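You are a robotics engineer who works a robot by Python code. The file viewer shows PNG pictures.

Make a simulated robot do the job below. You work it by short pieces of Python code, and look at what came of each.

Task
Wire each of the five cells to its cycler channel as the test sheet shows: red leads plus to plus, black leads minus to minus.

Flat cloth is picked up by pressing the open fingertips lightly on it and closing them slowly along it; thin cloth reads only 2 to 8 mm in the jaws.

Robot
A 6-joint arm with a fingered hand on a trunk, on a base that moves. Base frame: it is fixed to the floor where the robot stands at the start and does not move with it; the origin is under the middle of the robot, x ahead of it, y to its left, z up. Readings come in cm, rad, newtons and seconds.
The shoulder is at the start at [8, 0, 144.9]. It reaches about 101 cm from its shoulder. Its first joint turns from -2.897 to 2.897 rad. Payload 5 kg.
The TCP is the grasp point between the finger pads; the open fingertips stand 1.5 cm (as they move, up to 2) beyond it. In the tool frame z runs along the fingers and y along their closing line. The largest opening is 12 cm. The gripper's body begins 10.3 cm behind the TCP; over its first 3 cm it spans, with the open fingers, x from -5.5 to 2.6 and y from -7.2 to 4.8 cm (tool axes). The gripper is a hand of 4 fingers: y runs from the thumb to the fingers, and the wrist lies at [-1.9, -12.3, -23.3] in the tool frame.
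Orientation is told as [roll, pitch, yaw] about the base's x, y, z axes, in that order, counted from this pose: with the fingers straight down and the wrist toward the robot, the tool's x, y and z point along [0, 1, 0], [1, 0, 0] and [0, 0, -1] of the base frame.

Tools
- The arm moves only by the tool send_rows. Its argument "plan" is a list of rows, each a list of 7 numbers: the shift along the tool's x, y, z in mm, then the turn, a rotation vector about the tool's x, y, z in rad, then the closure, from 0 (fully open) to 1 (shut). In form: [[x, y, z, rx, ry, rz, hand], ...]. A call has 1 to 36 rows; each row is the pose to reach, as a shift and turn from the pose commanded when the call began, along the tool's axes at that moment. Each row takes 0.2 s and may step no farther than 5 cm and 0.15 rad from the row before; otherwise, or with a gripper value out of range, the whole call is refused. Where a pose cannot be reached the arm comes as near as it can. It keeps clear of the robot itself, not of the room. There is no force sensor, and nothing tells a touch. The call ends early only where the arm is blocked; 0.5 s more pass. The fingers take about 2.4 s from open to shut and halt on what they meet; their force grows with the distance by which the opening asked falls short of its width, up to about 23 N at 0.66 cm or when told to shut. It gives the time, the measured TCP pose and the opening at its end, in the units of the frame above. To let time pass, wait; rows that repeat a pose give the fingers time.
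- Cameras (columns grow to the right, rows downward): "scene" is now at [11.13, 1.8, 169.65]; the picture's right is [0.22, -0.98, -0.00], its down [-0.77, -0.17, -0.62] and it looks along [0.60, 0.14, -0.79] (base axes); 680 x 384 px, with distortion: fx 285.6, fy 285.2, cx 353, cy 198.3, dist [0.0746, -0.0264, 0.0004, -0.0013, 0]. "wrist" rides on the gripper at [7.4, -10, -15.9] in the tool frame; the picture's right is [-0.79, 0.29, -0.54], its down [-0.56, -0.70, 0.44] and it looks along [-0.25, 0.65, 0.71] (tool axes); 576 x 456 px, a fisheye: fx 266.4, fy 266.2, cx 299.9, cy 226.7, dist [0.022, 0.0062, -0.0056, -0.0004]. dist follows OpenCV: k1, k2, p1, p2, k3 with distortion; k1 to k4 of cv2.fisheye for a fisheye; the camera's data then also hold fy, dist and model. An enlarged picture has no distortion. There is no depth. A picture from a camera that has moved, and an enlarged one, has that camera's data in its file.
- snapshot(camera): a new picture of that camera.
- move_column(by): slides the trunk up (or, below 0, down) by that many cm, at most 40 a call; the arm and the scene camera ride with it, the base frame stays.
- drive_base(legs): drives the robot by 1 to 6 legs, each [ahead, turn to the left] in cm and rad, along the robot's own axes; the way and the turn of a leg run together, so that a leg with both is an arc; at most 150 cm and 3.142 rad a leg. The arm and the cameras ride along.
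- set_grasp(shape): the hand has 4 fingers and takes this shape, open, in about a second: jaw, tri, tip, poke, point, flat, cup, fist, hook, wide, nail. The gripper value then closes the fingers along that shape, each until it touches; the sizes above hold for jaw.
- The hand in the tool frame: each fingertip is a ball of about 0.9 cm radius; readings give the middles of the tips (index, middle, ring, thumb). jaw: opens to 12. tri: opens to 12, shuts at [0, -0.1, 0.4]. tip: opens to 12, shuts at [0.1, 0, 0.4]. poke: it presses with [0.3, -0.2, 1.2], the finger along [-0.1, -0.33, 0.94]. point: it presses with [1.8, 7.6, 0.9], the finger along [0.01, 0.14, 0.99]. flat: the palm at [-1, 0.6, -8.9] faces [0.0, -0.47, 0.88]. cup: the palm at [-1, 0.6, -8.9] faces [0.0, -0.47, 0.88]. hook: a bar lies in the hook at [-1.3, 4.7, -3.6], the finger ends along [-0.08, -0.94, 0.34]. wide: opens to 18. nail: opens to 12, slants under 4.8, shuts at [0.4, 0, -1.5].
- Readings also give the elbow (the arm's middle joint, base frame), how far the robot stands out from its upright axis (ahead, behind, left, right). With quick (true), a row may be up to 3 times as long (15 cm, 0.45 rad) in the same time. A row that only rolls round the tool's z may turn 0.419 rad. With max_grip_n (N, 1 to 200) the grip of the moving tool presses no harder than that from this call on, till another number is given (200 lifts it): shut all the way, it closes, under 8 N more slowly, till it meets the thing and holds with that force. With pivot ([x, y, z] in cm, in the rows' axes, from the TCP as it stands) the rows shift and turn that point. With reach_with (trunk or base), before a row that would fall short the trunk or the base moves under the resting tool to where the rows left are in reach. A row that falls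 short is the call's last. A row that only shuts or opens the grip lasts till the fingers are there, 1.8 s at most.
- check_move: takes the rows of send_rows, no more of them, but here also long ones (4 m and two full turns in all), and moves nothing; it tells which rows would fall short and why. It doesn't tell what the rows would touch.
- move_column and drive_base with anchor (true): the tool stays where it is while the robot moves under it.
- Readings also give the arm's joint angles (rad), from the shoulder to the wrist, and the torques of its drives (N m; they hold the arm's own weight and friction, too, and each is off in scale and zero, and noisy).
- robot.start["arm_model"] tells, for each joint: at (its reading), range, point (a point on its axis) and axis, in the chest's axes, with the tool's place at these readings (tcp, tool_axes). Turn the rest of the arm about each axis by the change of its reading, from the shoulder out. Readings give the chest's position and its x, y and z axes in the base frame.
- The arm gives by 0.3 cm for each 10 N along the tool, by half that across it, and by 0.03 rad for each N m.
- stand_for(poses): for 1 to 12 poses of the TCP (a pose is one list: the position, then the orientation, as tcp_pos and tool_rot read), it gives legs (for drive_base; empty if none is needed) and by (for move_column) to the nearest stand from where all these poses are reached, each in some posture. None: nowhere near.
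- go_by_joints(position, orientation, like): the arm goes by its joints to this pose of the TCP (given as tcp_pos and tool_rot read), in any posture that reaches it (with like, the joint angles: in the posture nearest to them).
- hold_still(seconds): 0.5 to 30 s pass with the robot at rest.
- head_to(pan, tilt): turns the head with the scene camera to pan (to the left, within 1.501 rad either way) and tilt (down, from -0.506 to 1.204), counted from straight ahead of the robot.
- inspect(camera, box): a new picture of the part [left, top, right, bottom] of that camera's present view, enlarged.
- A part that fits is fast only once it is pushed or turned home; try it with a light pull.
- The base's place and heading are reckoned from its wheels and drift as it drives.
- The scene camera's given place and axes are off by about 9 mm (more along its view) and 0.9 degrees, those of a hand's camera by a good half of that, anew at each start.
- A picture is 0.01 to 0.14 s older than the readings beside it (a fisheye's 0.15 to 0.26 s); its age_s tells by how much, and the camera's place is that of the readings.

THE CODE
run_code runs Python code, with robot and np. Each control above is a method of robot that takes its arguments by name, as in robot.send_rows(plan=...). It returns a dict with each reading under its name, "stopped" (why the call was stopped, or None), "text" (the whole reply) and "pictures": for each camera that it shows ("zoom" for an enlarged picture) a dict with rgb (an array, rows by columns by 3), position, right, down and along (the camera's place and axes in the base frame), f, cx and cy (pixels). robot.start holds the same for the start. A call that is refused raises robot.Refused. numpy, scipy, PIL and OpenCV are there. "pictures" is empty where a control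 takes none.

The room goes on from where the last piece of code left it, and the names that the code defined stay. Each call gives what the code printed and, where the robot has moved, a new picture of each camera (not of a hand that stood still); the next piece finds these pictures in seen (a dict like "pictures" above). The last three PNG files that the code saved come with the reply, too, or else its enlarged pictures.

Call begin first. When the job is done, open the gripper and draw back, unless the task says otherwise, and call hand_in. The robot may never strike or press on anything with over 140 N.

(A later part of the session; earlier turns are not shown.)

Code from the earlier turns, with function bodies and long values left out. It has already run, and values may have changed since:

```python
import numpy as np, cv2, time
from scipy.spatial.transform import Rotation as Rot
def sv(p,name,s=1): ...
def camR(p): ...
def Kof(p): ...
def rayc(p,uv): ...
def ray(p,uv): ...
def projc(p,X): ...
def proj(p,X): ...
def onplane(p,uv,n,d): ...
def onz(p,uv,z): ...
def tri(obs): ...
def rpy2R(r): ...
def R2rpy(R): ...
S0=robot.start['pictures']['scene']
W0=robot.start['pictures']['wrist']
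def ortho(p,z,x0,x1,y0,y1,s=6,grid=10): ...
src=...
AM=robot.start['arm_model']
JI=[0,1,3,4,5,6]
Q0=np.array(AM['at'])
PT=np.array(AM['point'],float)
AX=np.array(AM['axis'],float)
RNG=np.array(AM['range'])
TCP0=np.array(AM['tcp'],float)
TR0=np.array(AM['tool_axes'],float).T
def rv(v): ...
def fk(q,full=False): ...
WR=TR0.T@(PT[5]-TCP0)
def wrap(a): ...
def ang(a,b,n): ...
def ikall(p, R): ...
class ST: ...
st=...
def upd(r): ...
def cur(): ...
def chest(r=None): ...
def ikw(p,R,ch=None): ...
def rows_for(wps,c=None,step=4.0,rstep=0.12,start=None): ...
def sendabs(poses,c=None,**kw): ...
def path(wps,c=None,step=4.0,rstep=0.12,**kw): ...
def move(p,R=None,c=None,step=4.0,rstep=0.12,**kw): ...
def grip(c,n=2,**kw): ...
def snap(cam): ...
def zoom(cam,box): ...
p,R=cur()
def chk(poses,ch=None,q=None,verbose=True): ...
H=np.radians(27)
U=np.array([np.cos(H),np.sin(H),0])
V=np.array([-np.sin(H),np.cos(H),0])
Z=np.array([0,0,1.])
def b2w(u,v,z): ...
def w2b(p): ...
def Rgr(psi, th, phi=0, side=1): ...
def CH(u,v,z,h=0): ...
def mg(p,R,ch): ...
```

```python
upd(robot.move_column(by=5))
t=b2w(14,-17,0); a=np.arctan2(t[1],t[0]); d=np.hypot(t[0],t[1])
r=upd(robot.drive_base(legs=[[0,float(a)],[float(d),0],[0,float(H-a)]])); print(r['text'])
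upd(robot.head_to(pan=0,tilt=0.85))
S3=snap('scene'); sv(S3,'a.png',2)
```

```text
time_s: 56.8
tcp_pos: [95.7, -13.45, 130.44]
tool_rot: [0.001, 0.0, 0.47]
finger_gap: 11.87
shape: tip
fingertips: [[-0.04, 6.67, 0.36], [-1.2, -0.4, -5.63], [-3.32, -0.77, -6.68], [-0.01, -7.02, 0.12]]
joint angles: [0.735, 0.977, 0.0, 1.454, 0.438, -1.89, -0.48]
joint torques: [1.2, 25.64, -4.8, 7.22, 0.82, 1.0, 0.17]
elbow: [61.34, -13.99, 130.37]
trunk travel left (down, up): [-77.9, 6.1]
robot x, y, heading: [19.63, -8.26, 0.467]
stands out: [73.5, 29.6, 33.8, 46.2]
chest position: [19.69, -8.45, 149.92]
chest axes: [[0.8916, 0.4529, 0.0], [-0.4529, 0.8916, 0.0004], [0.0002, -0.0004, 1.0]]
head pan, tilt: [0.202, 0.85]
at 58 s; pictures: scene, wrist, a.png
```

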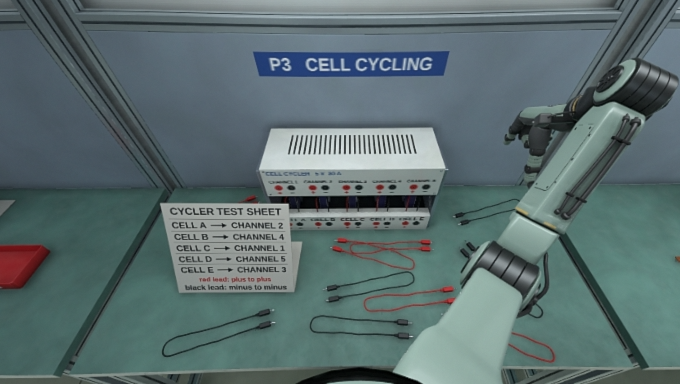

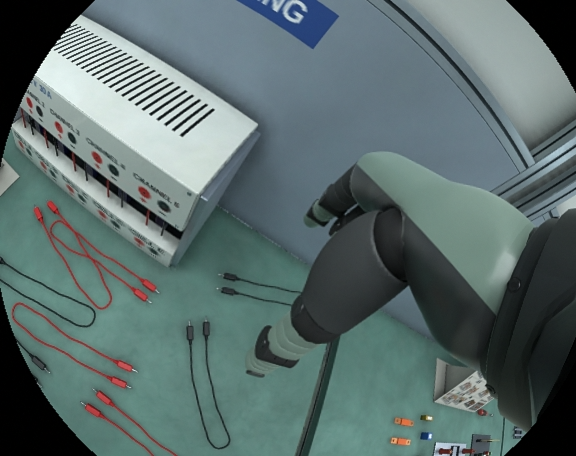

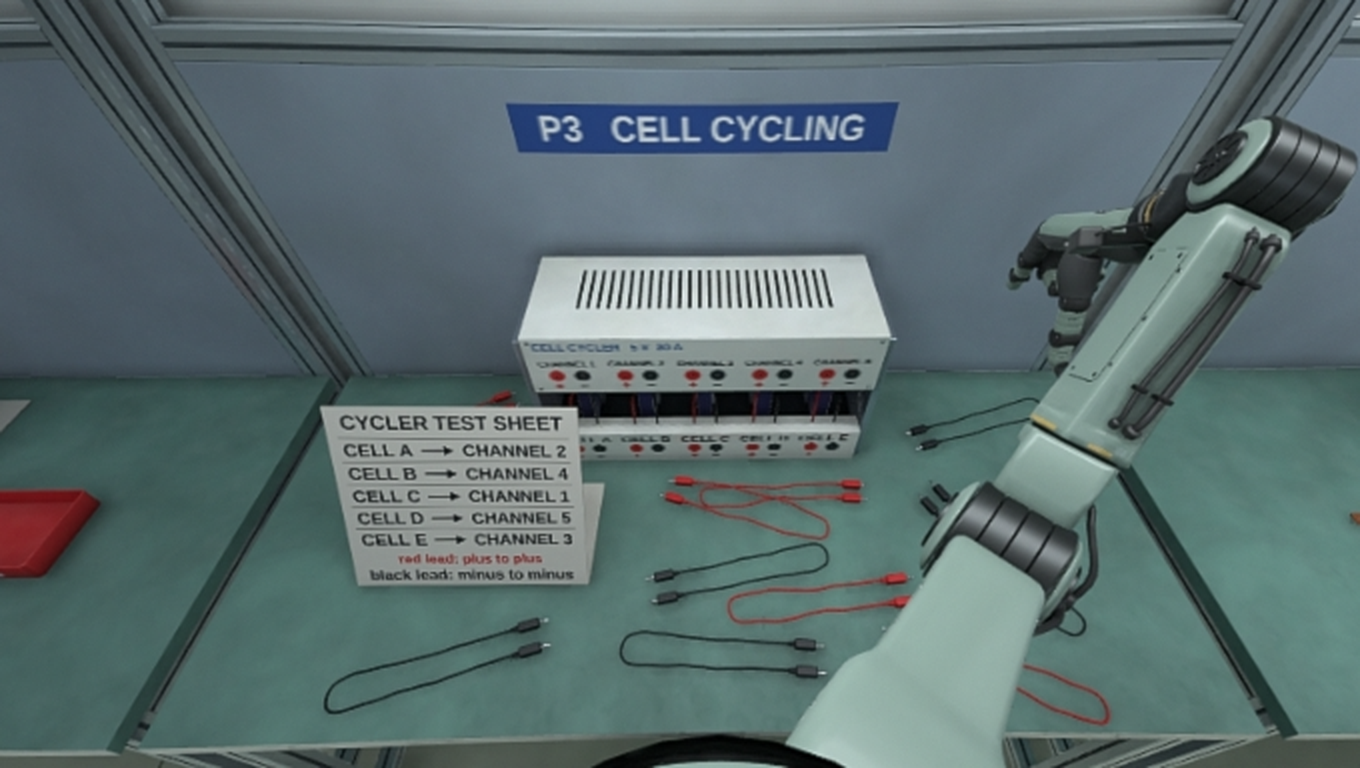

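```python
W3=snap('wrist')
def T(name,obs):
    X,e=tri(obs); print(name,w2b(X),np.round(e,2)); return X
T('sheet TR',[(S0,(279,149)),(S3,(289,203.5))])
T('sheet TL',[(S0,(142,168)),(S3,(160.5,203))])
T('sheet BR',[(S0,(298,235)),(S3,(294.5,292))])
T('sheet BL',[(S0,(187,260)),(S3,(179,292.5))])
T('sheet base back R',[(S0,(293,194)),(S3,(302,242))])
T('ch5+',[(S3,(413.5,187)),(W3,(144,192))])
T('ch4+',[(S3,(380,187)),(W3,(97,157))])
T('ch3+',[(S3,(346.5,187.3)),(W3,(59,127))])
T('ch2+',[(S3,(313,187.5)),(W3,(31,103))])
T('top FR',[(S3,(445,169)),(W3,(200,191))])
T('top BR',[(S3,(432,127.5)),(W3,(258,125))])
T('bot FR',[(S3,(426.5,229)),(W3,(170,266))])
z=zoom('wrist',[110,160,210,280]); sv(z,'a.png'); print({k:v for k,v in z.items() if k not in('rgb','r')},z['rgb'].shape)
z2=zoom('scene',[350,160,460,235]); sv(z2,'b.png')
z3=zoom('scene',[200,175,310,240]); sv(z3,'c.png')
```

```text
sheet TR [ 79.99   2.18 110.49] [0.21 0.21]
sheet TL [ 80.24  38.78 110.85] [0.02 0.02]
sheet BR [63.72  2.14 86.13] [0.02 0.02]
sheet BL [62.79 36.1  88.21] [0.76 0.76]
sheet base back R [82.19  1.8  86.12] [0.27 0.27]
ch5+ [ 89.2  -35.62 109.05] [0.81 0.81]
ch4+ [ 89.14 -24.99 109.06] [0.72 0.72]
ch3+ [ 89.1  -14.28 108.92] [0.65 0.65]
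ch2+ [ 89.34  -3.51 108.48] [0.56 0.56]
top FR [ 89.79 -43.87 116.6 ] [1.05 1.05]
top BR [108.27 -43.47 117.99] [0.53 0.53]
bot FR [ 90.58 -44.35  84.06] [1.15 1.15]
{'position': array([ 83.49, -11.5 , 146.27]), 'right': array([ 0.62, -0.57,  0.54]), 'down': array([-0.37, -0.82, -0.44]), 'along': array([ 0.69,  0.07, -0.72]), 'f': 1049.3, 'cx': 928.8, 'cy': 321.4, 'age_s': 0.19} (576, 576, 3)
at 58 s; pictures: a.png, b.png, c.png
```

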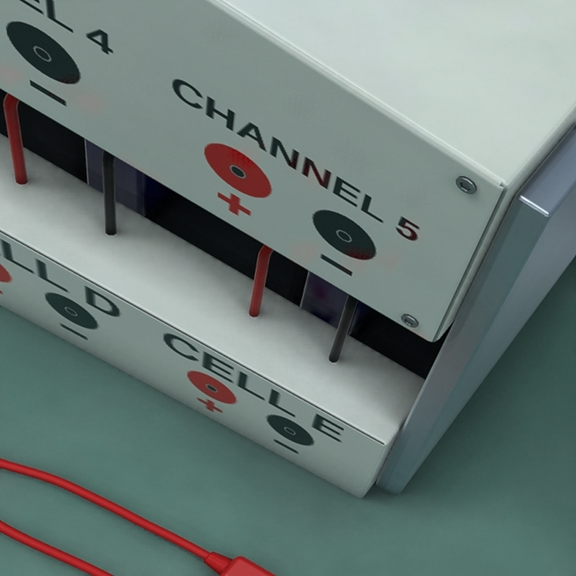

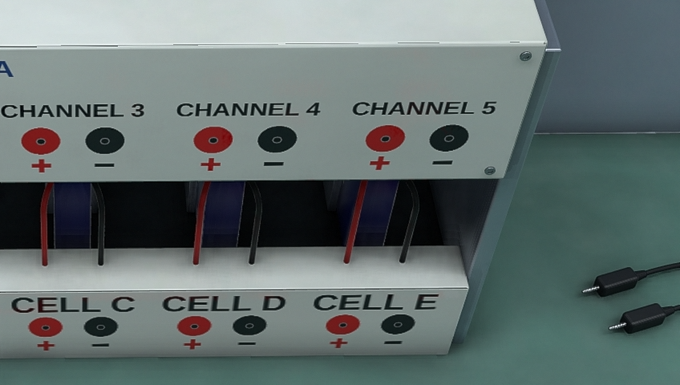

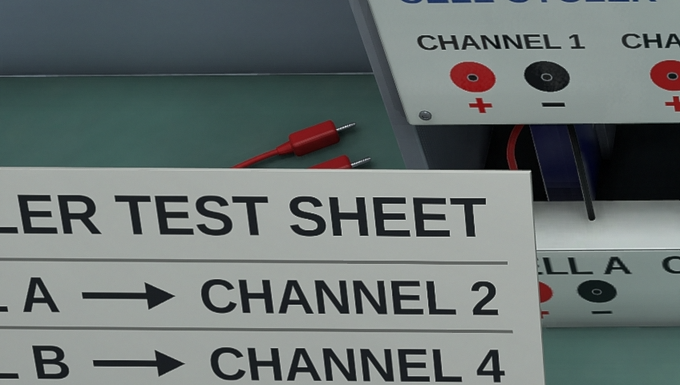

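```python
print(S3['position'],w2b(S3['position']))
def mkR(y,z):
    z=np.array(z,float);z/=np.linalg.norm(z);y=np.array(y,float);y=y-z*(y@z);y/=np.linalg.norm(y);return np.c_[np.cross(y,z),y,z]
P=b2w(72,-17,135); d=P-S3['position']; d/=np.linalg.norm(d)
Ra=mkR(d,V); 
print(chk(rows_for([(P,Ra)]))[:2])
Rb=mkR(np.cross(V,d),V); Rc=mkR(-np.cross(V,d),V)
for R in (Rb,Rc):
    s=chk(rows_for([(P,Ra),(P,R)])); print(w2b(R[:,0]),w2b(R[:,1]))
```

```text
[ 30.06  -3.13 175.22] [ 25.36 -16.44 175.22]
margin -0.18 maxjump 0.15 q [ 0.54  0.51  0.    2.    1.34 -1.91  1.5 ]
(np.float64(-0.179767877406114), np.float64(0.14749900546733796))
margin -0.50 maxjump 0.15 q [ 0.4   0.86  0.    1.42  1.73 -2.51  2.97]
[ 0.76 -0.   -0.65] [-0.65 -0.   -0.76]
margin -0.18 maxjump 0.15 q [ 0.5   0.35  0.    1.67  2.02 -1.4  -0.32]
[-0.76  0.    0.65] [0.65 0.   0.76]
at 58 s; pictures: none, as the robot has not moved
```

```python
src='''
H=np.radians(27); U=np.array([np.cos(H),np.sin(H),0]); V=np.array([-np.sin(H),np.cos(H),0]); Z=np.array([0,0,1.]); O=np.zeros(3)
def b2w(u,v,z): return O+U*u+V*v+Z*z
def w2b(p): p=np.array(p)-O; return np.stack([p@U,p@V,p@Z],-1)
def d2b(p): p=np.array(p); return np.stack([p@U,p@V,p@Z],-1)
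def mkR(y,z):
    z=np.array(z,float);z/=np.linalg.norm(z);y=np.array(y,float);y=y-z*(y@z);y/=np.linalg.norm(y);return np.c_[np.cross(y,z),y,z]
def Rgr(psi,th,phi=0,side=1):
    psi,th,phi=np.radians([psi,th,phi]); a=U*np.cos(psi)+V*np.sin(psi)
    z=a*np.sin(th)-Z*np.cos(th); x=side*(a*np.cos(th)+Z*np.sin(th)); y=np.cross(z,x)
    return rv(a*phi)@np.c_[x,y,z]
def chk(poses,ch=None,q=None,verbose=True):
    q=np.array(st.r['joint angles']) if q is None else q; mm=9; mj=0; qs=[]
    for k,(p,R) in enumerate(poses):
        s=ikw(p,R,ch)
        if not s:
            if verbose: print('unreachable at row',k,w2b(p))
            return None
        qn,m=min(s,key=lambda a:np.abs(a[0]-q).sum())
        mj=max(mj,np.abs(qn-q).max()); mm=min(mm,m); q=qn; qs.append(q)
    if verbose: print('margin %.2f maxjump %.2f'%(mm,mj),'q',q)
    return mm,mj,qs
def sdbox(P,lo,hi):
    lo=np.array(lo,float);hi=np.array(hi,float);d=np.maximum(lo-P,P-hi)
    return np.linalg.norm(np.maximum(d,0),axis=1)+np.minimum(d.max(1),0)
def sdsheet(P):
    a=np.array([SH['u0'],SH['z0']]);b=np.array([SH['u1'],SH['z1']]);L=np.linalg.norm(b-a);e=(b-a)/L;n=np.array([e[1],-e[0]])
    Q=np.c_[(P[:,[0,2]]-a)@e,P[:,1],(P[:,[0,2]]-a)@n]
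    return sdbox(Q,[0,SH['v0'],-0.1],[L,SH['v1'],0.5])
def obst(P):
    return {'bench':sdbox(P,[42,-300,BZ-4],[130,300,BZ]),'cycler':sdbox(P,CY[0],CY[1]),'wall':113-P[:,0],'sheet':sdsheet(P),
            'strut':sdbox(P,*STRUT)}
def bodyspheres(q,ch=None):
    c,C=ch or chest(); p,R,pts,axs=fk(q,True)
    S=[];nm=[]
    for t in np.linspace(0.4,1,4): S.append(list(pts[1]+(pts[2]-pts[1])*t)+[7.5]);nm.append('upper')
    for t in np.linspace(0,1,9): S.append(list(pts[3]+(pts[4]-pts[3])*t)+[5.5]);nm.append('fore')
    for t in (-2.5,2.5): S.append(list(pts[4]+axs[4]*t)+[5.8]);nm.append('wrist')
    S=np.array(S); hs=np.c_[HS[:,:3]@R.T+p,HS[:,3]]; S=np.vstack([S,hs]); nm+=HN
    S[:,:3]=S[:,:3]@C.T+c
    return S,nm
def clear(q,ch=None,skip=()):
    S,nm=bodyspheres(q,ch); o=obst(w2b(S[:,:3])); out={}
    ok=np.array([n not in skip for n in nm])
    for k,d in o.items():
        d=np.where(ok,d-S[:,3],99); i=d.argmin(); out[k]=(round(float(d[i]),1),nm[i])
    return out
def minclear(qs,ch=None,skip=()):
    best={}
    for j,q in enumerate(qs):
        for k,v in clear(q,ch,skip).items():
            if k not in best or v[0]<best[k][0]: best[k]=v+(j,)
    return best
def fkw(q,ch=None):
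    c,C=ch or chest(); p,R=fk(q); return C@p+c,C@R
def jpath(qa,qb,step=3.5,rstep=0.11):
    n=2
    while True:
        qs=[qa+(qb-qa)*k/n for k in range(n+1)]; ps=[fkw(q) for q in qs]
        a=max(np.linalg.norm(ps[k+1][0]-ps[k][0]) for k in range(n))/step
        b=max(Rot.from_matrix(ps[k][1].T@ps[k+1][1]).magnitude() for k in range(n))/rstep
        c=np.abs(qb-qa).max()/n/0.15
        m=max(a,b,c)
        if m<=1: return qs[1:],ps[1:]
        n=int(max(n+1,np.ceil(n*m)))
def qnow():
    p,R=cur(); q=np.array(st.r['joint angles']); s=ikw(p,R)
    return min(s,key=lambda a:np.abs(a[0]-q).sum())[0] if s else q
def qfor(p,R,q=None,ch=None):
    q=qnow() if q is None else q; s=[a for a in ikw(p,R,ch) if a[0][5]*q[5]>0]
    return s[0] if s else (None,-9)
def jmove(wps,need=2.0,dry=False,step=3.5,rstep=0.11,c=None,**kw):
    q=qnow(); QS=[];PS=[]
    for p,R in wps:
        qb,m=qfor(p,R,q)
        if m<0.03: raise Exception('unreachable %s %s %.2f'%(w2b(p),qb,m))
        qs,ps=jpath(q,qb,step,rstep); QS+=qs;PS+=ps; q=qb
    mc=minclear(QS); w=min(mc.items(),key=lambda a:a[1][0])
    if dry: print(len(QS),mc,q); return mc
    if w[1][0]<need: raise Exception('too close %s'%mc)
    return sendabs(PS,c,**kw)
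'''
open('lib3.py','w').write(src); exec(src)
BZ=85.6; CY=([89.2,-45.5,80],[111,12.5,118]); SH=dict(u0=63.5,z0=85.8,u1=80.1,z1=110.7,v0=2.0,v1=39); STRUT=([70,8,80],[83,34,104])
hs=[(0,0,-1,4.5,'tips'),(-1.5,0,-6,6.5,'hand'),(-1.5,-2,-11,6.5,'hand'),(-1.9,-6,-15,5.5,'hand'),(-1.9,-9,-19,5.5,'hand'),(7.4,-10,-16.5,3,'cam'),(0,6,-1,2.5,'tips'),(0,-6,-1,2.5,'tips')]
HS=np.array([h[:4] for h in hs],float); HN=[h[4] for h in hs]
grip(0.85)
P=b2w(72,-17,133); d=P-S3['position']; d/=np.linalg.norm(d)
Ra=mkR(d,V); Rc=mkR(-np.cross(V,d),V)
print(qfor(P,Ra),qfor(P,Rc))
jmove([(P,Ra)],dry=True)
```

```text
(array([ 0.54,  0.48,  0.  ,  1.99,  1.32, -1.91,  1.48]), np.float64(0.09703472192856255)) (array([ 0.5 ,  0.33,  0.  ,  1.65,  2.01, -1.42, -0.34]), np.float64(0.5859986987672199))
17 {'bench': (22.6, 'upper', 16), 'cycler': (9.5, 'tips', 6), 'wall': (24.0, 'tips', 3), 'sheet': (24.8, 'tips', 16), 'strut': (33.5, 'tips', 16)} [ 0.54  0.48  0.    1.99  1.32 -1.91  1.48]
at 61 s; pictures: scene, wrist
```

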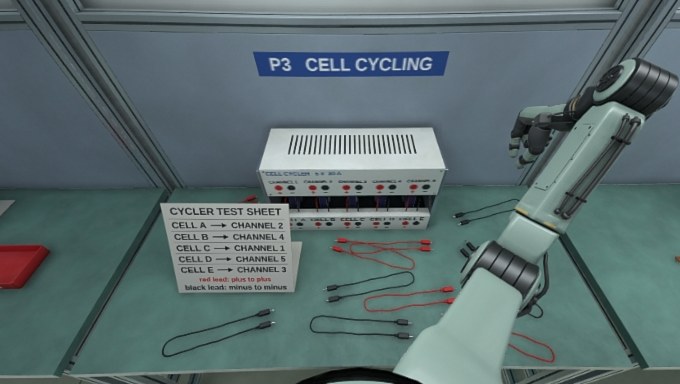

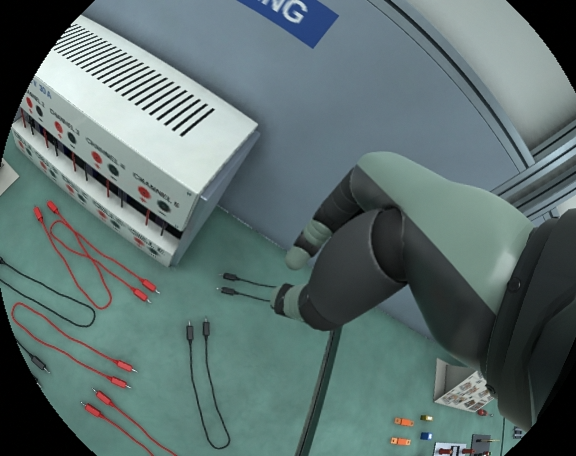

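```python
def rect(p,o,ex,ey,x0,x1,y0,y1,s=30,grid=0,col=(255,255,0),full=False):
    # picture resampled on the plane o+ex*x+ey*y; x to the right, y down
    xs=np.arange(x0,x1,1/s); ys=np.arange(y0,y1,1/s); X,Y=np.meshgrid(xs,ys)
    P=np.array(o)+X.reshape(-1,1)*np.array(ex)+Y.reshape(-1,1)*np.array(ey)
    uv=proj(p,P).reshape(X.shape+(2,)).astype(np.float32)
    im=np.ascontiguousarray(cv2.remap(np.asarray(p['rgb']).astype(np.uint8),uv[...,0],uv[...,1],cv2.INTER_CUBIC))
    if grid:
        gx=np.arange(np.ceil(x0/grid)*grid,x1,grid); gy=np.arange(np.ceil(y0/grid)*grid,y1,grid)
        for x in gx:
            cv2.putText(im,'%g'%x,(int((x-x0)*s)-8,11),0,0.4,col,1)
            for y in gy: cv2.drawMarker(im,(int(round((x-x0)*s)),int(round((y-y0)*s))),col,0,5,1)
        for y in gy: cv2.putText(im,'%g'%y,(0,int((y-y0)*s)+4),0,0.4,col,1)
    return im
def zoompts(cam,pts,pad=3,p=None):
    p=p or snap(cam); uv=proj(p,np.array(pts).reshape(-1,3)); W,Hh=(680,384) if cam=='scene' else (576,456)
    b=[max(0,uv[:,0].min()-pad),max(0,uv[:,1].min()-pad),min(W,uv[:,0].max()+pad),min(Hh,uv[:,1].max()+pad)]
    return zoom(cam,b)
r=jmove([(P,Ra)]); print(r['tcp_pos'],P,r['joint angles'])
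upd(robot.head_to(pan=-0.1,tilt=0.7))
p,R=cur()
z=zoompts('scene',[p+R@np.array([x,0,zz]) for x in(-9,11) for zz in (-24,4)])
sv(rect(z,p,-R[:,2],-R[:,0],-4,24,-11,9,36,2),'a.png')
r=jmove([(P,Rc)]); p,R=cur()
z=zoompts('scene',[p+R@np.array([0,y,zz]) for y in(-14,8) for zz in (-24,4)])
sv(rect(z,p,-R[:,2],-R[:,1],-4,24,-8,14,36,2),'b.png')
```

```text
[71.83, 17.55, 132.87] [ 71.87  17.54 133.  ] [0.536, 0.48, 0.0, 1.983, 1.323, -1.909, 1.471]
at 70 s; pictures: scene, wrist, a.png, b.png
```

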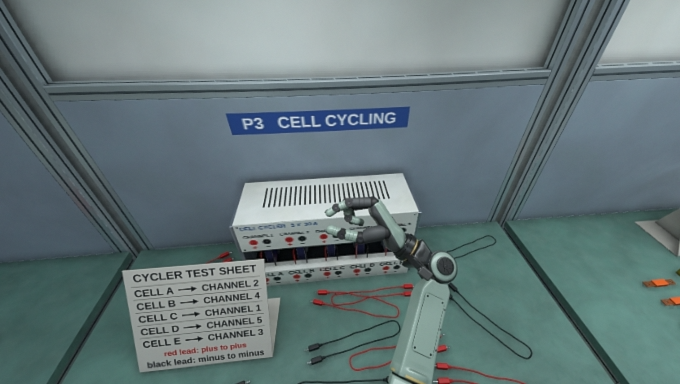

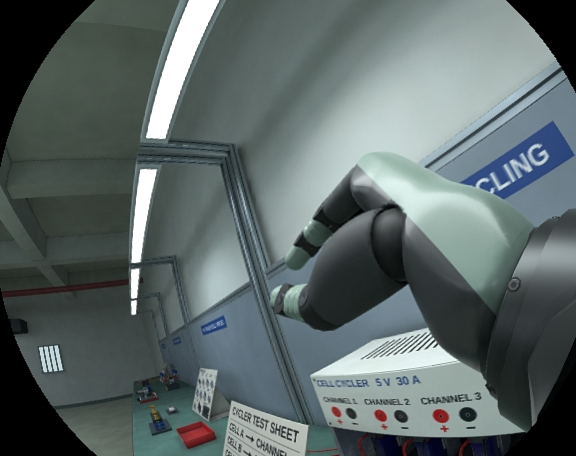

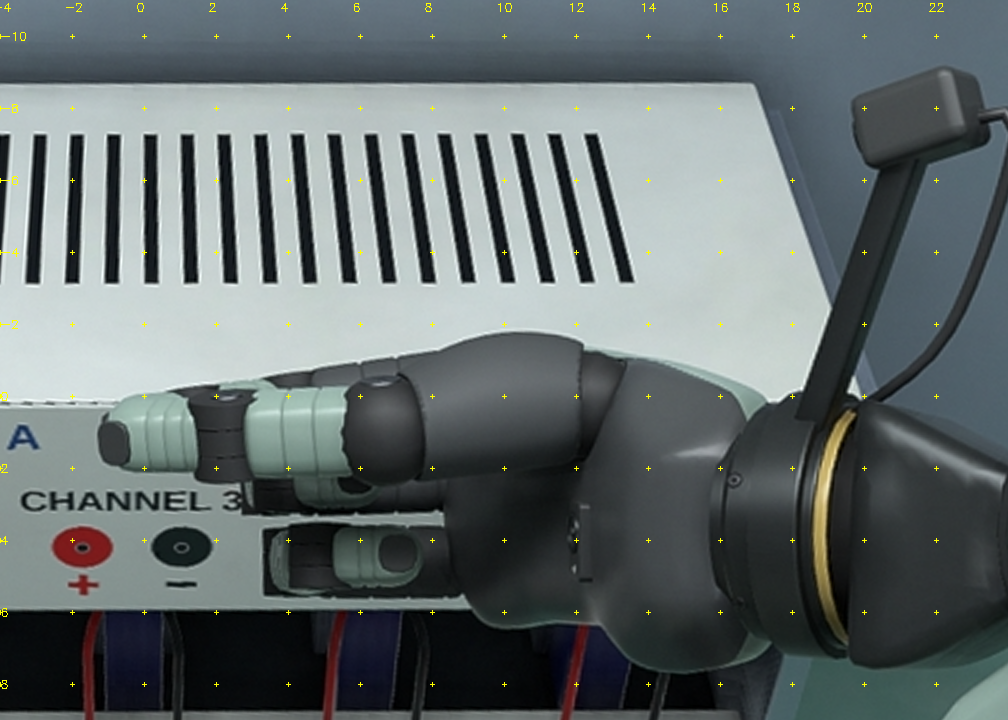

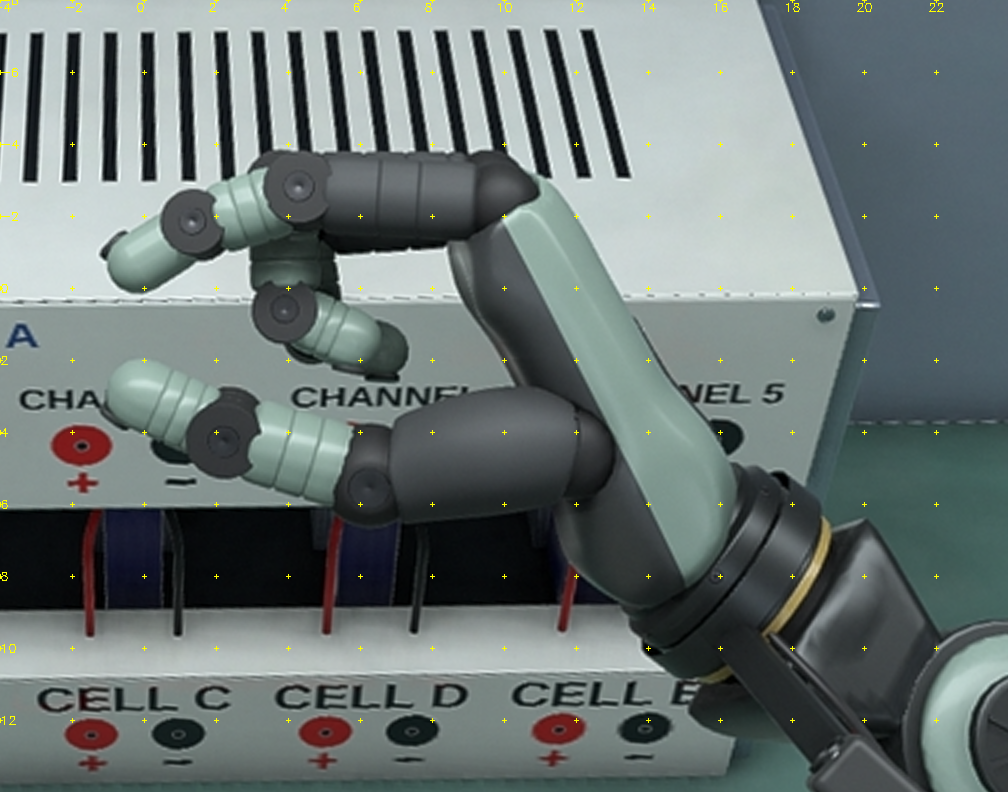

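```python
def seg(a,b,r0,r1,n,name): return [tuple(np.array(a)+(np.array(b)-np.array(a))*t)+(r0+(r1-r0)*t,name) for t in np.linspace(0,1,n)]
def sethand(gap=1.7):
    global HS,HN
    g=(gap-1.7)/2
    hs=seg((0,1.75+g,0.4),(0.3,2.85+g*0.9,-1.3),0.9,1.0,3,'tips')+seg((0.3,2.85+g*.9,-1.3),(0.6,3.9+g*.6,-4.3),1,1.05,4,'index')[1:]+seg((0.6,3.9+g*.6,-4.3),(1,3.9,-10),1.05,1.1,5,'index')[1:]
    hs+=seg((0,-1.75-g,0.35),(0,-3.2-g*.9,-2.2),0.92,1.1,4,'tips')+seg((0,-3.2-g*.9,-2.2),(0.3,-4.4-g*.5,-6.3),1.1,1.3,4,'thumb')[1:]+seg((0.3,-4.2-g*.4,-7.5),(0.9,-3.6,-11),1.6,2,3,'thumb')
    for x,zz,nm in((-1.3,-3.8,'middle'),(-3.7,-4.4,'ring')):
        hs+=seg((x,3.9,zz),(x,0.4,zz),1.15,1.1,4,nm)+seg((x,0.4,zz),(x,-0.7,zz-2.3),1,0.9,3,nm)[1:]+seg((x,3.9,zz),(x,3.9,-10),1.1,1.1,5,nm)[1:]
    for x in(-3.5,-1.5,0.3): hs+=seg((x,2.3,-10.2),(x,-5,-14),1.9,2.7,4,'palm')
    hs+=[(-1.9,-7.5,-16.8,3.9,'flange'),(-1.9,-9.6,-19.7,4.2,'flange'),(7.7,-10.8,-16.9,2.2,'cam'),(8.1,-12,-18.5,1.8,'cam')]+seg((1.5,-8.5,-17),(6.5,-10.5,-17.5),1.2,1.2,4,'cam')
    HS=np.array([h[:4] for h in hs],float); HN=[h[4] for h in hs]
sethand(1.7)
Pv=b2w(76,-12,106); Rv=Rgr(0,45,60)
jmove([(b2w(72,-17,120),Rgr(30,45,60)),(Pv,Rv)],dry=True)
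```

```text
Traceback (most recent call last):
  File "code13", line 15, in <module>
    jmove([(b2w(72,-17,120),Rgr(30,45,60)),(Pv,Rv)],dry=True)
    ~~~~~^^^^^^^^^^^^^^^^^^^^^^^^^^^^^^^^^^^^^^^^^^^^^^^^^^^^
Exception: unreachable [ 72. -17. 120.] [ 0.38  0.36  0.    2.14  0.72 -2.13  1.78] -0.12
at 70 s; pictures: none, as the robot has not moved
```

```python
for th in (45,60,75):
    print(th,[round(float(qfor(b2w(76,-12,106),Rgr(0,th,phi))[1]),2) for phi in (0,30,60,90)])
Pv=b2w(76,-12,106); Rv=Rgr(10,55,75)
jmove([(Pv,Rv)],dry=True)
r=jmove([(Pv,Rv)],need=4)
w=snap('wrist'); sv(w,'a.png',2)
```

```text
45 [0.43, 0.42, 0.48, 0.57]
60 [0.65, 0.5, 0.44, 0.53]
75 [0.26, 0.2, 0.14, 0.13]
25 {'bench': (15.3, 'ring', 24), 'cycler': (9.5, 'index', 11), 'wall': (33.1, 'ring', 4), 'sheet': (9.4, 'tips', 16), 'strut': (16.5, 'tips', 18)} [ 0.19  0.01  0.    2.02  0.53 -1.43  2.15]
at 75 s; pictures: scene, wrist, a.png
```

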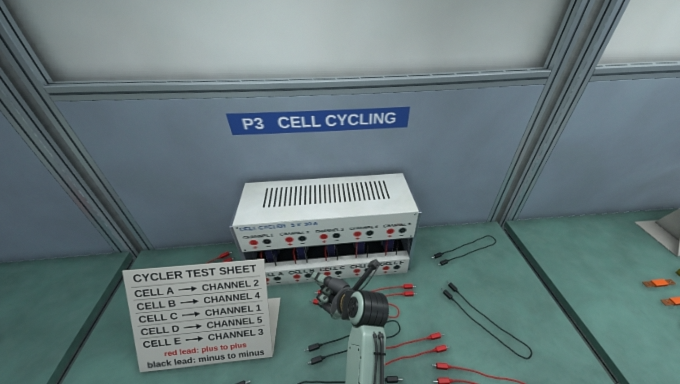

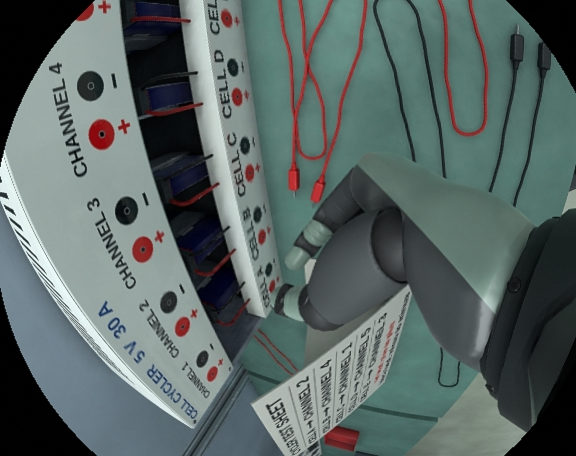

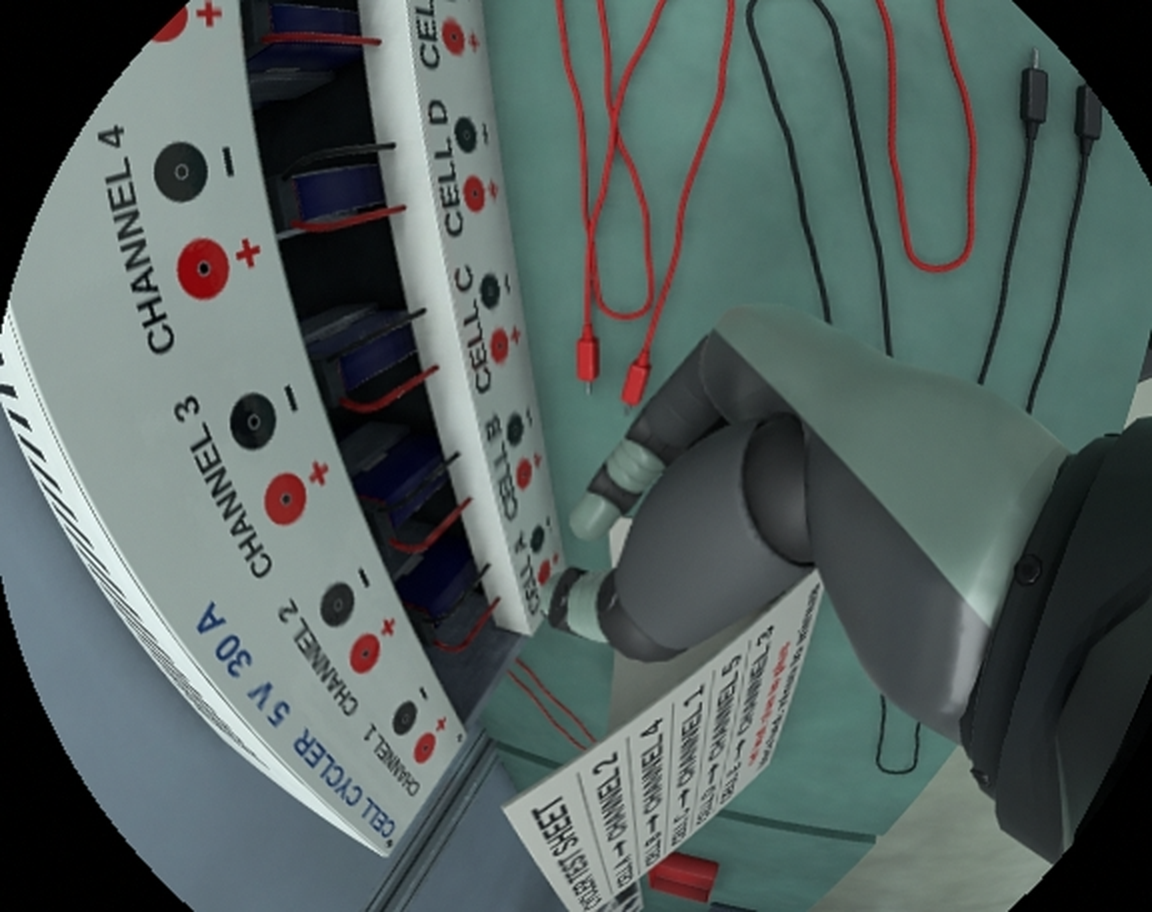

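```python
sv(rect(w,b2w(89.3,0,0),-V,-Z,-14,46,-119,-84,18,5),'a.png')
t=time.time(); z=zoompts('wrist',[b2w(89.3,v,zz) for v in(-11,-21) for zz in (87,94)],p=w); print(time.time()-t)
z2=zoompts('wrist',[b2w(89.3,v,zz) for v in(-11,-21) for zz in (106,113)],p=w)
sv(np.vstack([rect(z2,b2w(89.3,0,0),-V,-Z,11,21,-113,-106,70,1),rect(z,b2w(89.3,0,0),-V,-Z,11,21,-94,-87,70,1)]),'b.png')
z=zoom('wrist',[275,160,335,215]); sv(z,'c.png')
```

```text
0.9924242496490479
at 75 s; pictures: a.png, b.png, c.png
```

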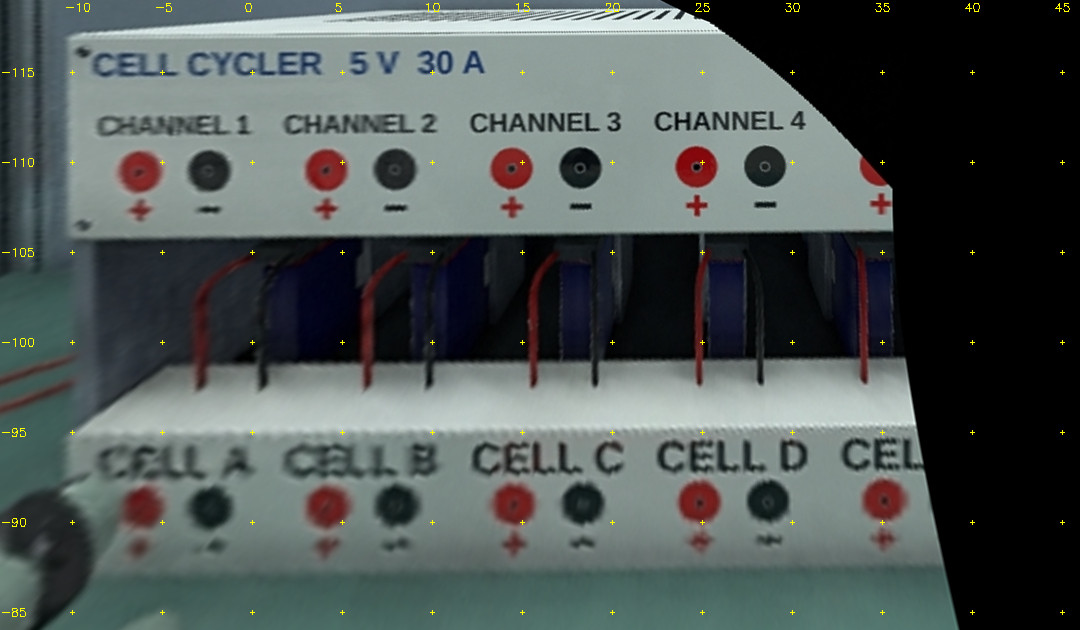

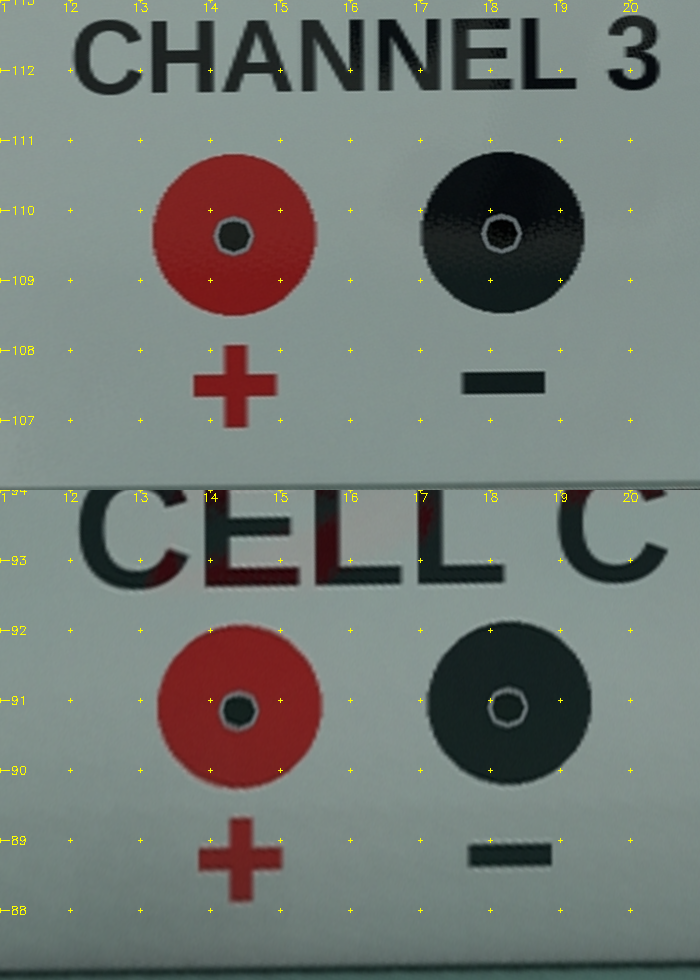

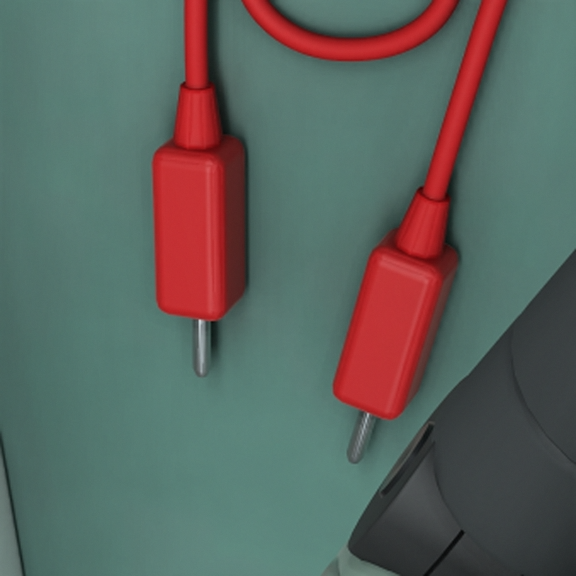

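```python
from scipy import ndimage as ndi
NAMES=[c+s for c in 'ABCDE12345' for s in '+-']
SK={}
for n in NAMES:
    i='ABCDE12345'.index(n[0]); SK[n]=b2w(89.3,6.3-10.35*(i%5)-(3.82 if n[1]=='-' else 0),90.9 if i<5 else 109.6)
def finddisc(z,X,rad=2.8,s=40,red=None):
    im=rect(z,X,-V,-Z,-rad,rad,-rad,rad,s).astype(float); g=im[...,1]; valid=im.sum(2)>0
    if valid.mean()<0.3: return None
    hi=np.percentile(g[valid],75); m=(g<hi*0.6)&valid; m=ndi.binary_fill_holes(m); m=ndi.binary_opening(m,iterations=2)
    lab,n=ndi.label(m); best=None
    for k in range(1,n+1):
        mk=lab==k; a=mk.sum()/s/s
        if not 3.3<a<5.6: continue
        yy,xx=np.nonzero(mk); c=np.array([xx.mean(),yy.mean()]); ev=np.linalg.eigvalsh(np.cov(np.c_[xx,yy].T))
        if ev[1]/ev[0]>1.15 or abs(np.sqrt(ev.prod())*4*np.pi/mk.sum()-1)>0.012: continue
        if not valid[ndi.binary_dilation(mk,iterations=3)].all(): continue
        isred=np.median(im[...,0][mk]-g[mk])>30
        if red is not None and isred!=red: continue
        c=c/s-rad
        if best is None or np.linalg.norm(c)<np.linalg.norm(best[0]): best=(c,a)
    if best is None: return None
    return X-V*best[0][0]-Z*best[0][1]
OBS=[]
def collect(cam,maxn=6,groups='ABCDE12345',store=True):
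    p=snap(cam); out=[]; W,Hh=(680,384) if cam=='scene' else (576,456); cand=[]
    for g in groups:
        pts=[SK[g+'+']+V*2.6+Z*dz for dz in(-2.6,2.6)]+[SK[g+'-']-V*2.6+Z*dz for dz in(-2.6,2.6)]
        uv=proj(p,np.array(pts)); c=(np.array(pts)-p['position'])@camR(p); a=np.arccos(c[:,2]/np.linalg.norm(c,axis=1))
        if a.max()>1.0 or uv.min()<2 or uv[:,0].max()>W-2 or uv[:,1].max()>Hh-2: continue
        if cam=='wrist':
            m=uv.mean(0)
            if m[0]>290 and m[1]>150 and m[1]<400: continue
        cand.append((g,pts))
    if len(cand)>maxn: cand=[cand[i] for i in np.random.permutation(len(cand))[:maxn]]
    for g,pts in cand:
        z=zoompts(cam,pts,pad=1,p=p)
        for s_ in '+-':
            X=finddisc(z,SK[g+s_],red=s_=='+')
            if X is not None:
                out.append(dict(cam=cam,n=g+s_,d=rayc(z,proj(z,X))[0],pos=np.array(z.get('pos0',z['position'])),R=z.get('R0',camR(z)),view=len(VIEWS),X=X))
    VIEWS.append(dict(cam=cam,r={k:v for k,v in st.r.items() if k!='pictures'}))
    if store: OBS.extend(out)
    return out
VIEWS=[]
o=collect('wrist'); print([(a['n'],w2b(a['X'])) for a in o])
o=collect('scene'); print([(a['n'],w2b(a['X'])) for a in o])
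rng=np.random.default_rng(1); CP=[]
while len(CP)<14:
    p=b2w(rng.uniform(74,82),rng.uniform(-40,-8),rng.uniform(94,114)); R=Rgr(rng.uniform(-15,30),rng.uniform(25,65),rng.uniform(-10,90))
    q,m=qfor(p,R)
    if m>0.12 and min(v[0] for v in clear(q).values())>5: CP.append((p,R,q))
CP.sort(key=lambda a:a[2][6])
for p,R,q in CP: print(w2b(p),q)
```

```text
[('A-', array([89.3 ,  2.56, 90.67])), ('B+', array([89.3 , -4.02, 90.77])), ('B-', array([89.3 , -7.88, 90.82])), ('D+', array([ 89.3 , -24.76,  91.04])), ('D-', array([ 89.3 , -28.6 ,  91.09])), ('2+', array([ 89.3 ,  -3.99, 109.55])), ('2-', array([ 89.3 ,  -7.84, 109.59])), ('C+', array([ 89.3 , -14.42,  90.91])), ('C-', array([ 89.3 , -18.27,  90.96])), ('3+', array([ 89.3 , -14.34, 109.65]))]
[]
[ 76.19 -39.77 106.91] [ 0.59  0.06  0.    1.96  0.29 -1.12  1.19]
[ 75.53 -37.39 111.1 ] [ 0.67  0.19  0.    1.97  0.52 -1.51  1.31]
[78.09 -9.59 96.88] [-0.02  0.12  0.    1.81  0.07 -1.39  1.49]
[ 78.13 -36.29 106.47] [ 0.72  0.5   0.    1.33  0.87 -1.82  1.54]
[ 80.65 -37.99 110.51] [ 0.31  0.32  0.    1.92 -0.24 -1.62  1.66]
[ 78.74 -31.68 110.8 ] [ 0.57  0.35  0.    1.8   0.62 -1.78  1.76]
[ 76.64 -14.77 100.06] [-0.03  0.14  0.    1.92 -0.15 -1.63  1.77]
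[ 79.53 -34.29 101.93] [ 0.29  0.24  0.    1.81 -0.15 -1.56  1.86]
[ 81.69 -16.81 104.82] [ 0.37  0.29  0.    1.58  0.85 -1.58  1.91]
[ 75.63 -31.61 109.01] [ 0.69  0.24  0.    1.76  0.9  -1.73  1.97]
[ 74.32 -23.09 103.19] [ 0.36 -0.07  0.    2.03  0.45 -1.33  2.25]
[ 80.61 -11.66 107.21] [-0.39  0.15  0.    1.85 -0.84 -1.47  2.31]
[ 80.62 -26.91 104.99] [ 0.12  0.1   0.    1.95 -0.2  -1.35  2.31]
[ 81.16 -26.47 105.79] [ 0.4   0.11  0.    1.87  0.54 -1.32  2.31]
at 75 s; pictures: 085_zoom.png, 086_zoom.png, 087_zoom.png
```

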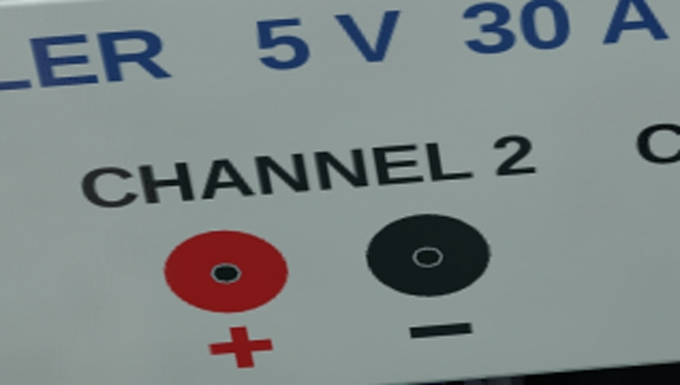

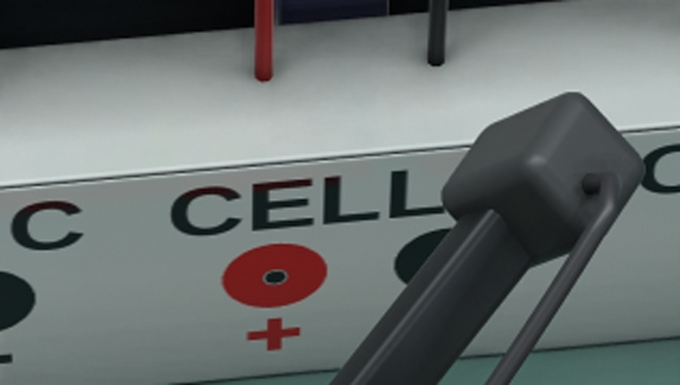

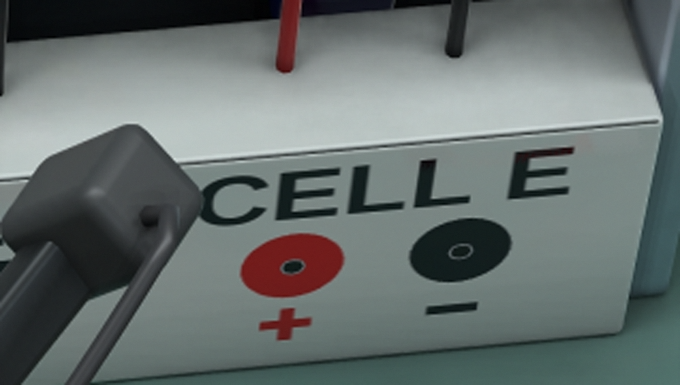

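```python
t=time.time()
for p,R,q in CP[::-1]:
    try: r=jmove([(p,R)],need=3.5)
    except Exception as e: print('skip',e); continue
    o=collect('wrist',maxn=5); pp,RR=cur()
    print(len(o),(pp-p)*10,Rot.from_matrix(R.T@RR).as_rotvec()*1000,st.r['chest position'],round(time.time()-t))
sv(snap('wrist'),'a.png')
```

```text
9 [ 0.69  0.63 -1.  ] [ 3.75 -1.47  1.42] [19.7, -8.38, 149.76] 7
8 [ 0.81 -0.28  0.38] [-1.15 -7.18 -1.28] [19.74, -8.42, 149.76] 14
10 [ 0.47 -0.46 -0.87] [-3.6   0.01  2.56] [19.61, -8.42, 149.97] 21
7 [-0.47 -0.3  -1.27] [ 4.91  0.22 -2.14] [19.57, -8.4, 149.97] 30
8 [-1.14 -0.13  0.23] [ 0.23 -3.18 -0.49] [19.56, -8.37, 149.97] 37
9 [ 4.01  0.37 -0.25] [-2.89  7.48  4.66] [19.59, -8.42, 149.97] 45
8 [0.62 1.23 0.05] [ 3.02  5.4  -1.77] [19.59, -8.41, 149.97] 52
10 [-3.3  -0.62 -0.04] [-5.56  0.5  -2.44] [19.53, -8.32, 150.08] 59
10 [ 2.38 -0.25  0.72] [ 5.11 -7.55  0.92] [19.55, -8.32, 150.08] 66
8 [ 0.02 -0.02 -0.9 ] [-1.49 -1.92 -0.22] [19.73, -8.45, 149.95] 73
10 [ 0.91 -0.63  0.7 ] [1.72 1.24 4.52] [19.73, -8.48, 149.95] 82
10 [-1.34 -0.14 -1.33] [-3.83 -1.25 -5.38] [19.76, -8.45, 149.95] 91
8 [ 1.27 -1.45 -1.05] [-0.99 -3.    1.61] [19.73, -8.49, 149.95] 99
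8 [-1.95  2.17  1.46] [-1.18  2.92  7.25] [19.7, -8.41, 149.95] 106
at 106 s; pictures: scene, wrist, a.png
```

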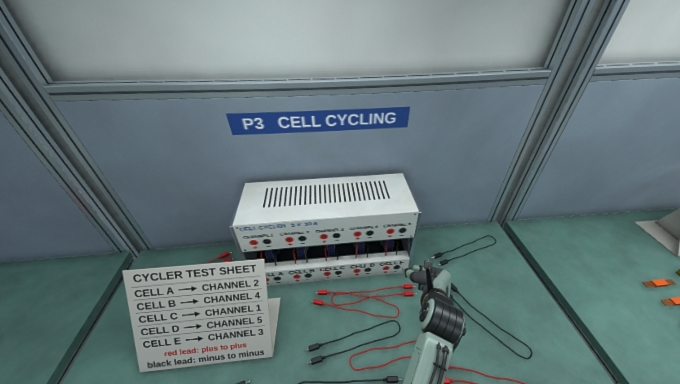

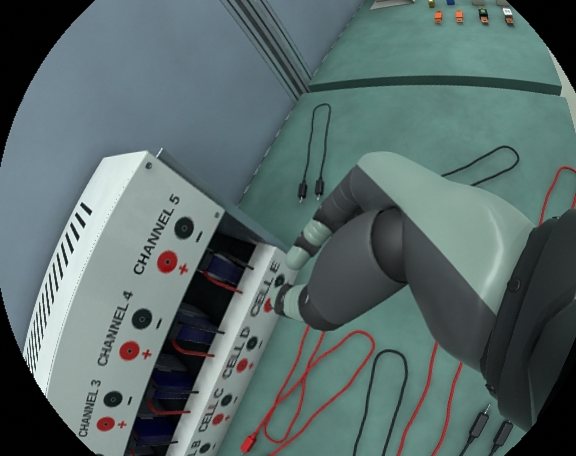

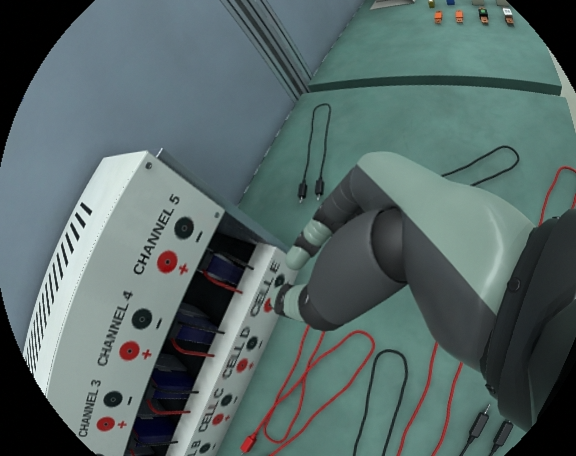

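```python
from scipy.optimize import least_squares
def layout(x):
    # x: origin(3) of A+, yaw, pitch spacing, pair spacing, row dz, row du
    h=H+x[3]; u=np.array([np.cos(h),np.sin(h),0]); v=np.array([-np.sin(h),np.cos(h),0]); out={}
    for n in NAMES:
        i='ABCDE12345'.index(n[0]); out[n]=x[:3]-v*(x[4]*(i%5)+(x[5] if n[1]=='-' else 0))+(Z*x[6]+u*x[7])*(i>=5)
    return out
def res_obs(o,L,cal):
    R=o['R']@rv(cal[3:6]); pos=o['pos']+o['R']@cal[:3]; X=(L[o['n']]-pos)@R
    e1=np.cross([0,1,0],o['d']); e1/=np.linalg.norm(e1); e2=np.cross(o['d'],e1)
    return np.array([X@e1,X@e2])
ow=[o for o in OBS if o['cam']=='wrist']
def f(x): 
    L=layout(x[:8]); return np.concatenate([res_obs(o,L,x[8:14]) for o in ow])
x0=np.r_[SK['A+'],0,10.35,3.82,18.7,0,np.zeros(6)]
s=least_squares(f,x0,loss='soft_l1',f_scale=0.05); x=s.x
np.set_printoptions(precision=3)
print(w2b(x[:3]),np.degrees(x[3]),x[4:8],'cal',x[8:11],np.degrees(x[11:14])); e=f(x).reshape(-1,2)*10; print('rms mm',e.std(0))
for v in sorted(set(o['view'] for o in ow)):
    m=np.array([o['view']==v for o in ow]); print(v,e[m].mean(0),e[m].std(0))
J=s.jac; print(np.sqrt(np.diag(np.linalg.inv(J.T@J)))*e.std()/10)
# is the camera rigid to the reported tool pose?
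for v in (0,3,7,12):
    o=[a for a in ow if a['view']==v][0]; r=VIEWS[v]['r']; R=rpy2R(r['tool_rot']); print(R.T@(o['pos']-np.array(r['tcp_pos'])),Rot.from_matrix(R.T@o['R']).as_rotvec())
```

```text
[89.091  7.431 90.265] 0.620222314188022 [10.749  3.986 19.454 -0.031] cal [ 0.627  0.048 -0.812] [-0.34  -0.09   0.099]
rms mm [0.94  0.912]
0 [-0.179  0.458] [0.58  0.267]
2 [-1.18  -0.541] [0.295 0.458]
3 [-0.049 -0.518] [0.215 0.124]
4 [-0.899  0.139] [0.333 0.081]
5 [0.457 0.364] [0.205 0.126]
6 [0.11 0.48] [0.149 0.072]
7 [-0.774  0.598] [0.507 0.331]
8 [0.177 0.655] [0.094 0.173]
9 [ 1.941 -1.103] [0.602 0.321]
10 [ 1.245 -0.954] [0.735 0.45 ]
11 [-0.006  0.461] [0.272 0.148]
12 [ 0.724 -2.05 ] [0.576 0.773]
13 [0.311 0.066] [0.346 0.147]
14 [-0.69  -0.619] [0.255 0.182]
15 [-0.655  1.322] [0.172 0.205]
[0.061 0.082 0.048 0.001 0.019 0.032 0.055 0.045 0.103 0.061 0.048 0.001 0.002 0.001]
[  7.328 -10.222 -15.846] [-0.608  0.839  2.454]
[  7.314 -10.176 -15.886] [-0.607  0.838  2.455]
[  7.193 -10.239 -15.79 ] [-0.61   0.838  2.456]
[  7.393 -10.243 -15.628] [-0.612  0.838  2.453]
at 106 s; pictures: none, as the robot has not moved
```

```python
def show(r,cam='wrist'):
    p=r['pictures'].get(cam) if r.get('pictures') else None
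    s=[r.get('time_s'),r.get('tcp_pos'),r.get('tool_rot'),r.get('chest position')]
    if p is not None and 'tcp_pos' in r:
        R=rpy2R(r['tool_rot']); s+=[R.T@(p['position']-np.array(r['tcp_pos'])),Rot.from_matrix(R.T@camR(p)).as_rotvec()]
    elif p is not None: s+=[p['position']]
    print(*s)
show(st.r)
r=robot.snapshot(camera='wrist'); print(r.keys()); show(r)
r=upd(robot.hold_still(seconds=1)); show(r); show(robot.snapshot(camera='wrist'))
p,R=cur()
for k in range(3):
    r=move(p+V*(2 if k%2==0 else 0),R); show(r); show(robot.snapshot(camera='wrist'))
    r=upd(robot.hold_still(seconds=0.7)); show(r); show(robot.snapshot(camera='wrist'))
```

```text
105.8 [85.75, -0.63, 107.06] [1.021, 0.323, -0.801] [19.7, -8.41, 149.95]
dict_keys(['stopped', 'text', 'taken', 'pictures'])
None None None None [ 75.41  -3.94 124.14]
106.8 [85.83, -0.69, 106.92] [1.021, 0.323, -0.799] [19.72, -8.44, 149.95]
None None None None [ 75.44  -3.95 124.09]
107.5 [85.11, 1.02, 106.85] [1.019, 0.324, -0.799] [19.71, -8.49, 149.96]
None None None None [ 74.62  -2.17 123.92]
108.2 [85.06, 1.04, 106.87] [1.021, 0.324, -0.801] [19.66, -8.46, 149.96]
None None None None [ 74.57  -2.16 123.94]
108.9 [85.73, -0.7, 106.93] [1.021, 0.326, -0.8] [19.71, -8.51, 149.96]
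None None None None [ 75.34  -3.88 124.1 ]
109.6 [85.72, -0.7, 106.98] [1.021, 0.324, -0.8] [19.62, -8.33, 149.94]
None None None None [ 75.19  -3.7  123.93]
110.3 [84.96, 1.24, 106.82] [1.02, 0.324, -0.799] [19.64, -8.38, 149.96]
None None None None [ 74.46  -2.06 124.01]
111.0 [84.95, 1.25, 106.84] [1.023, 0.323, -0.798] [19.62, -8.35, 149.96]
None None None None [ 74.45  -2.05 124.02]
at 111 s; pictures: scene, wrist
```

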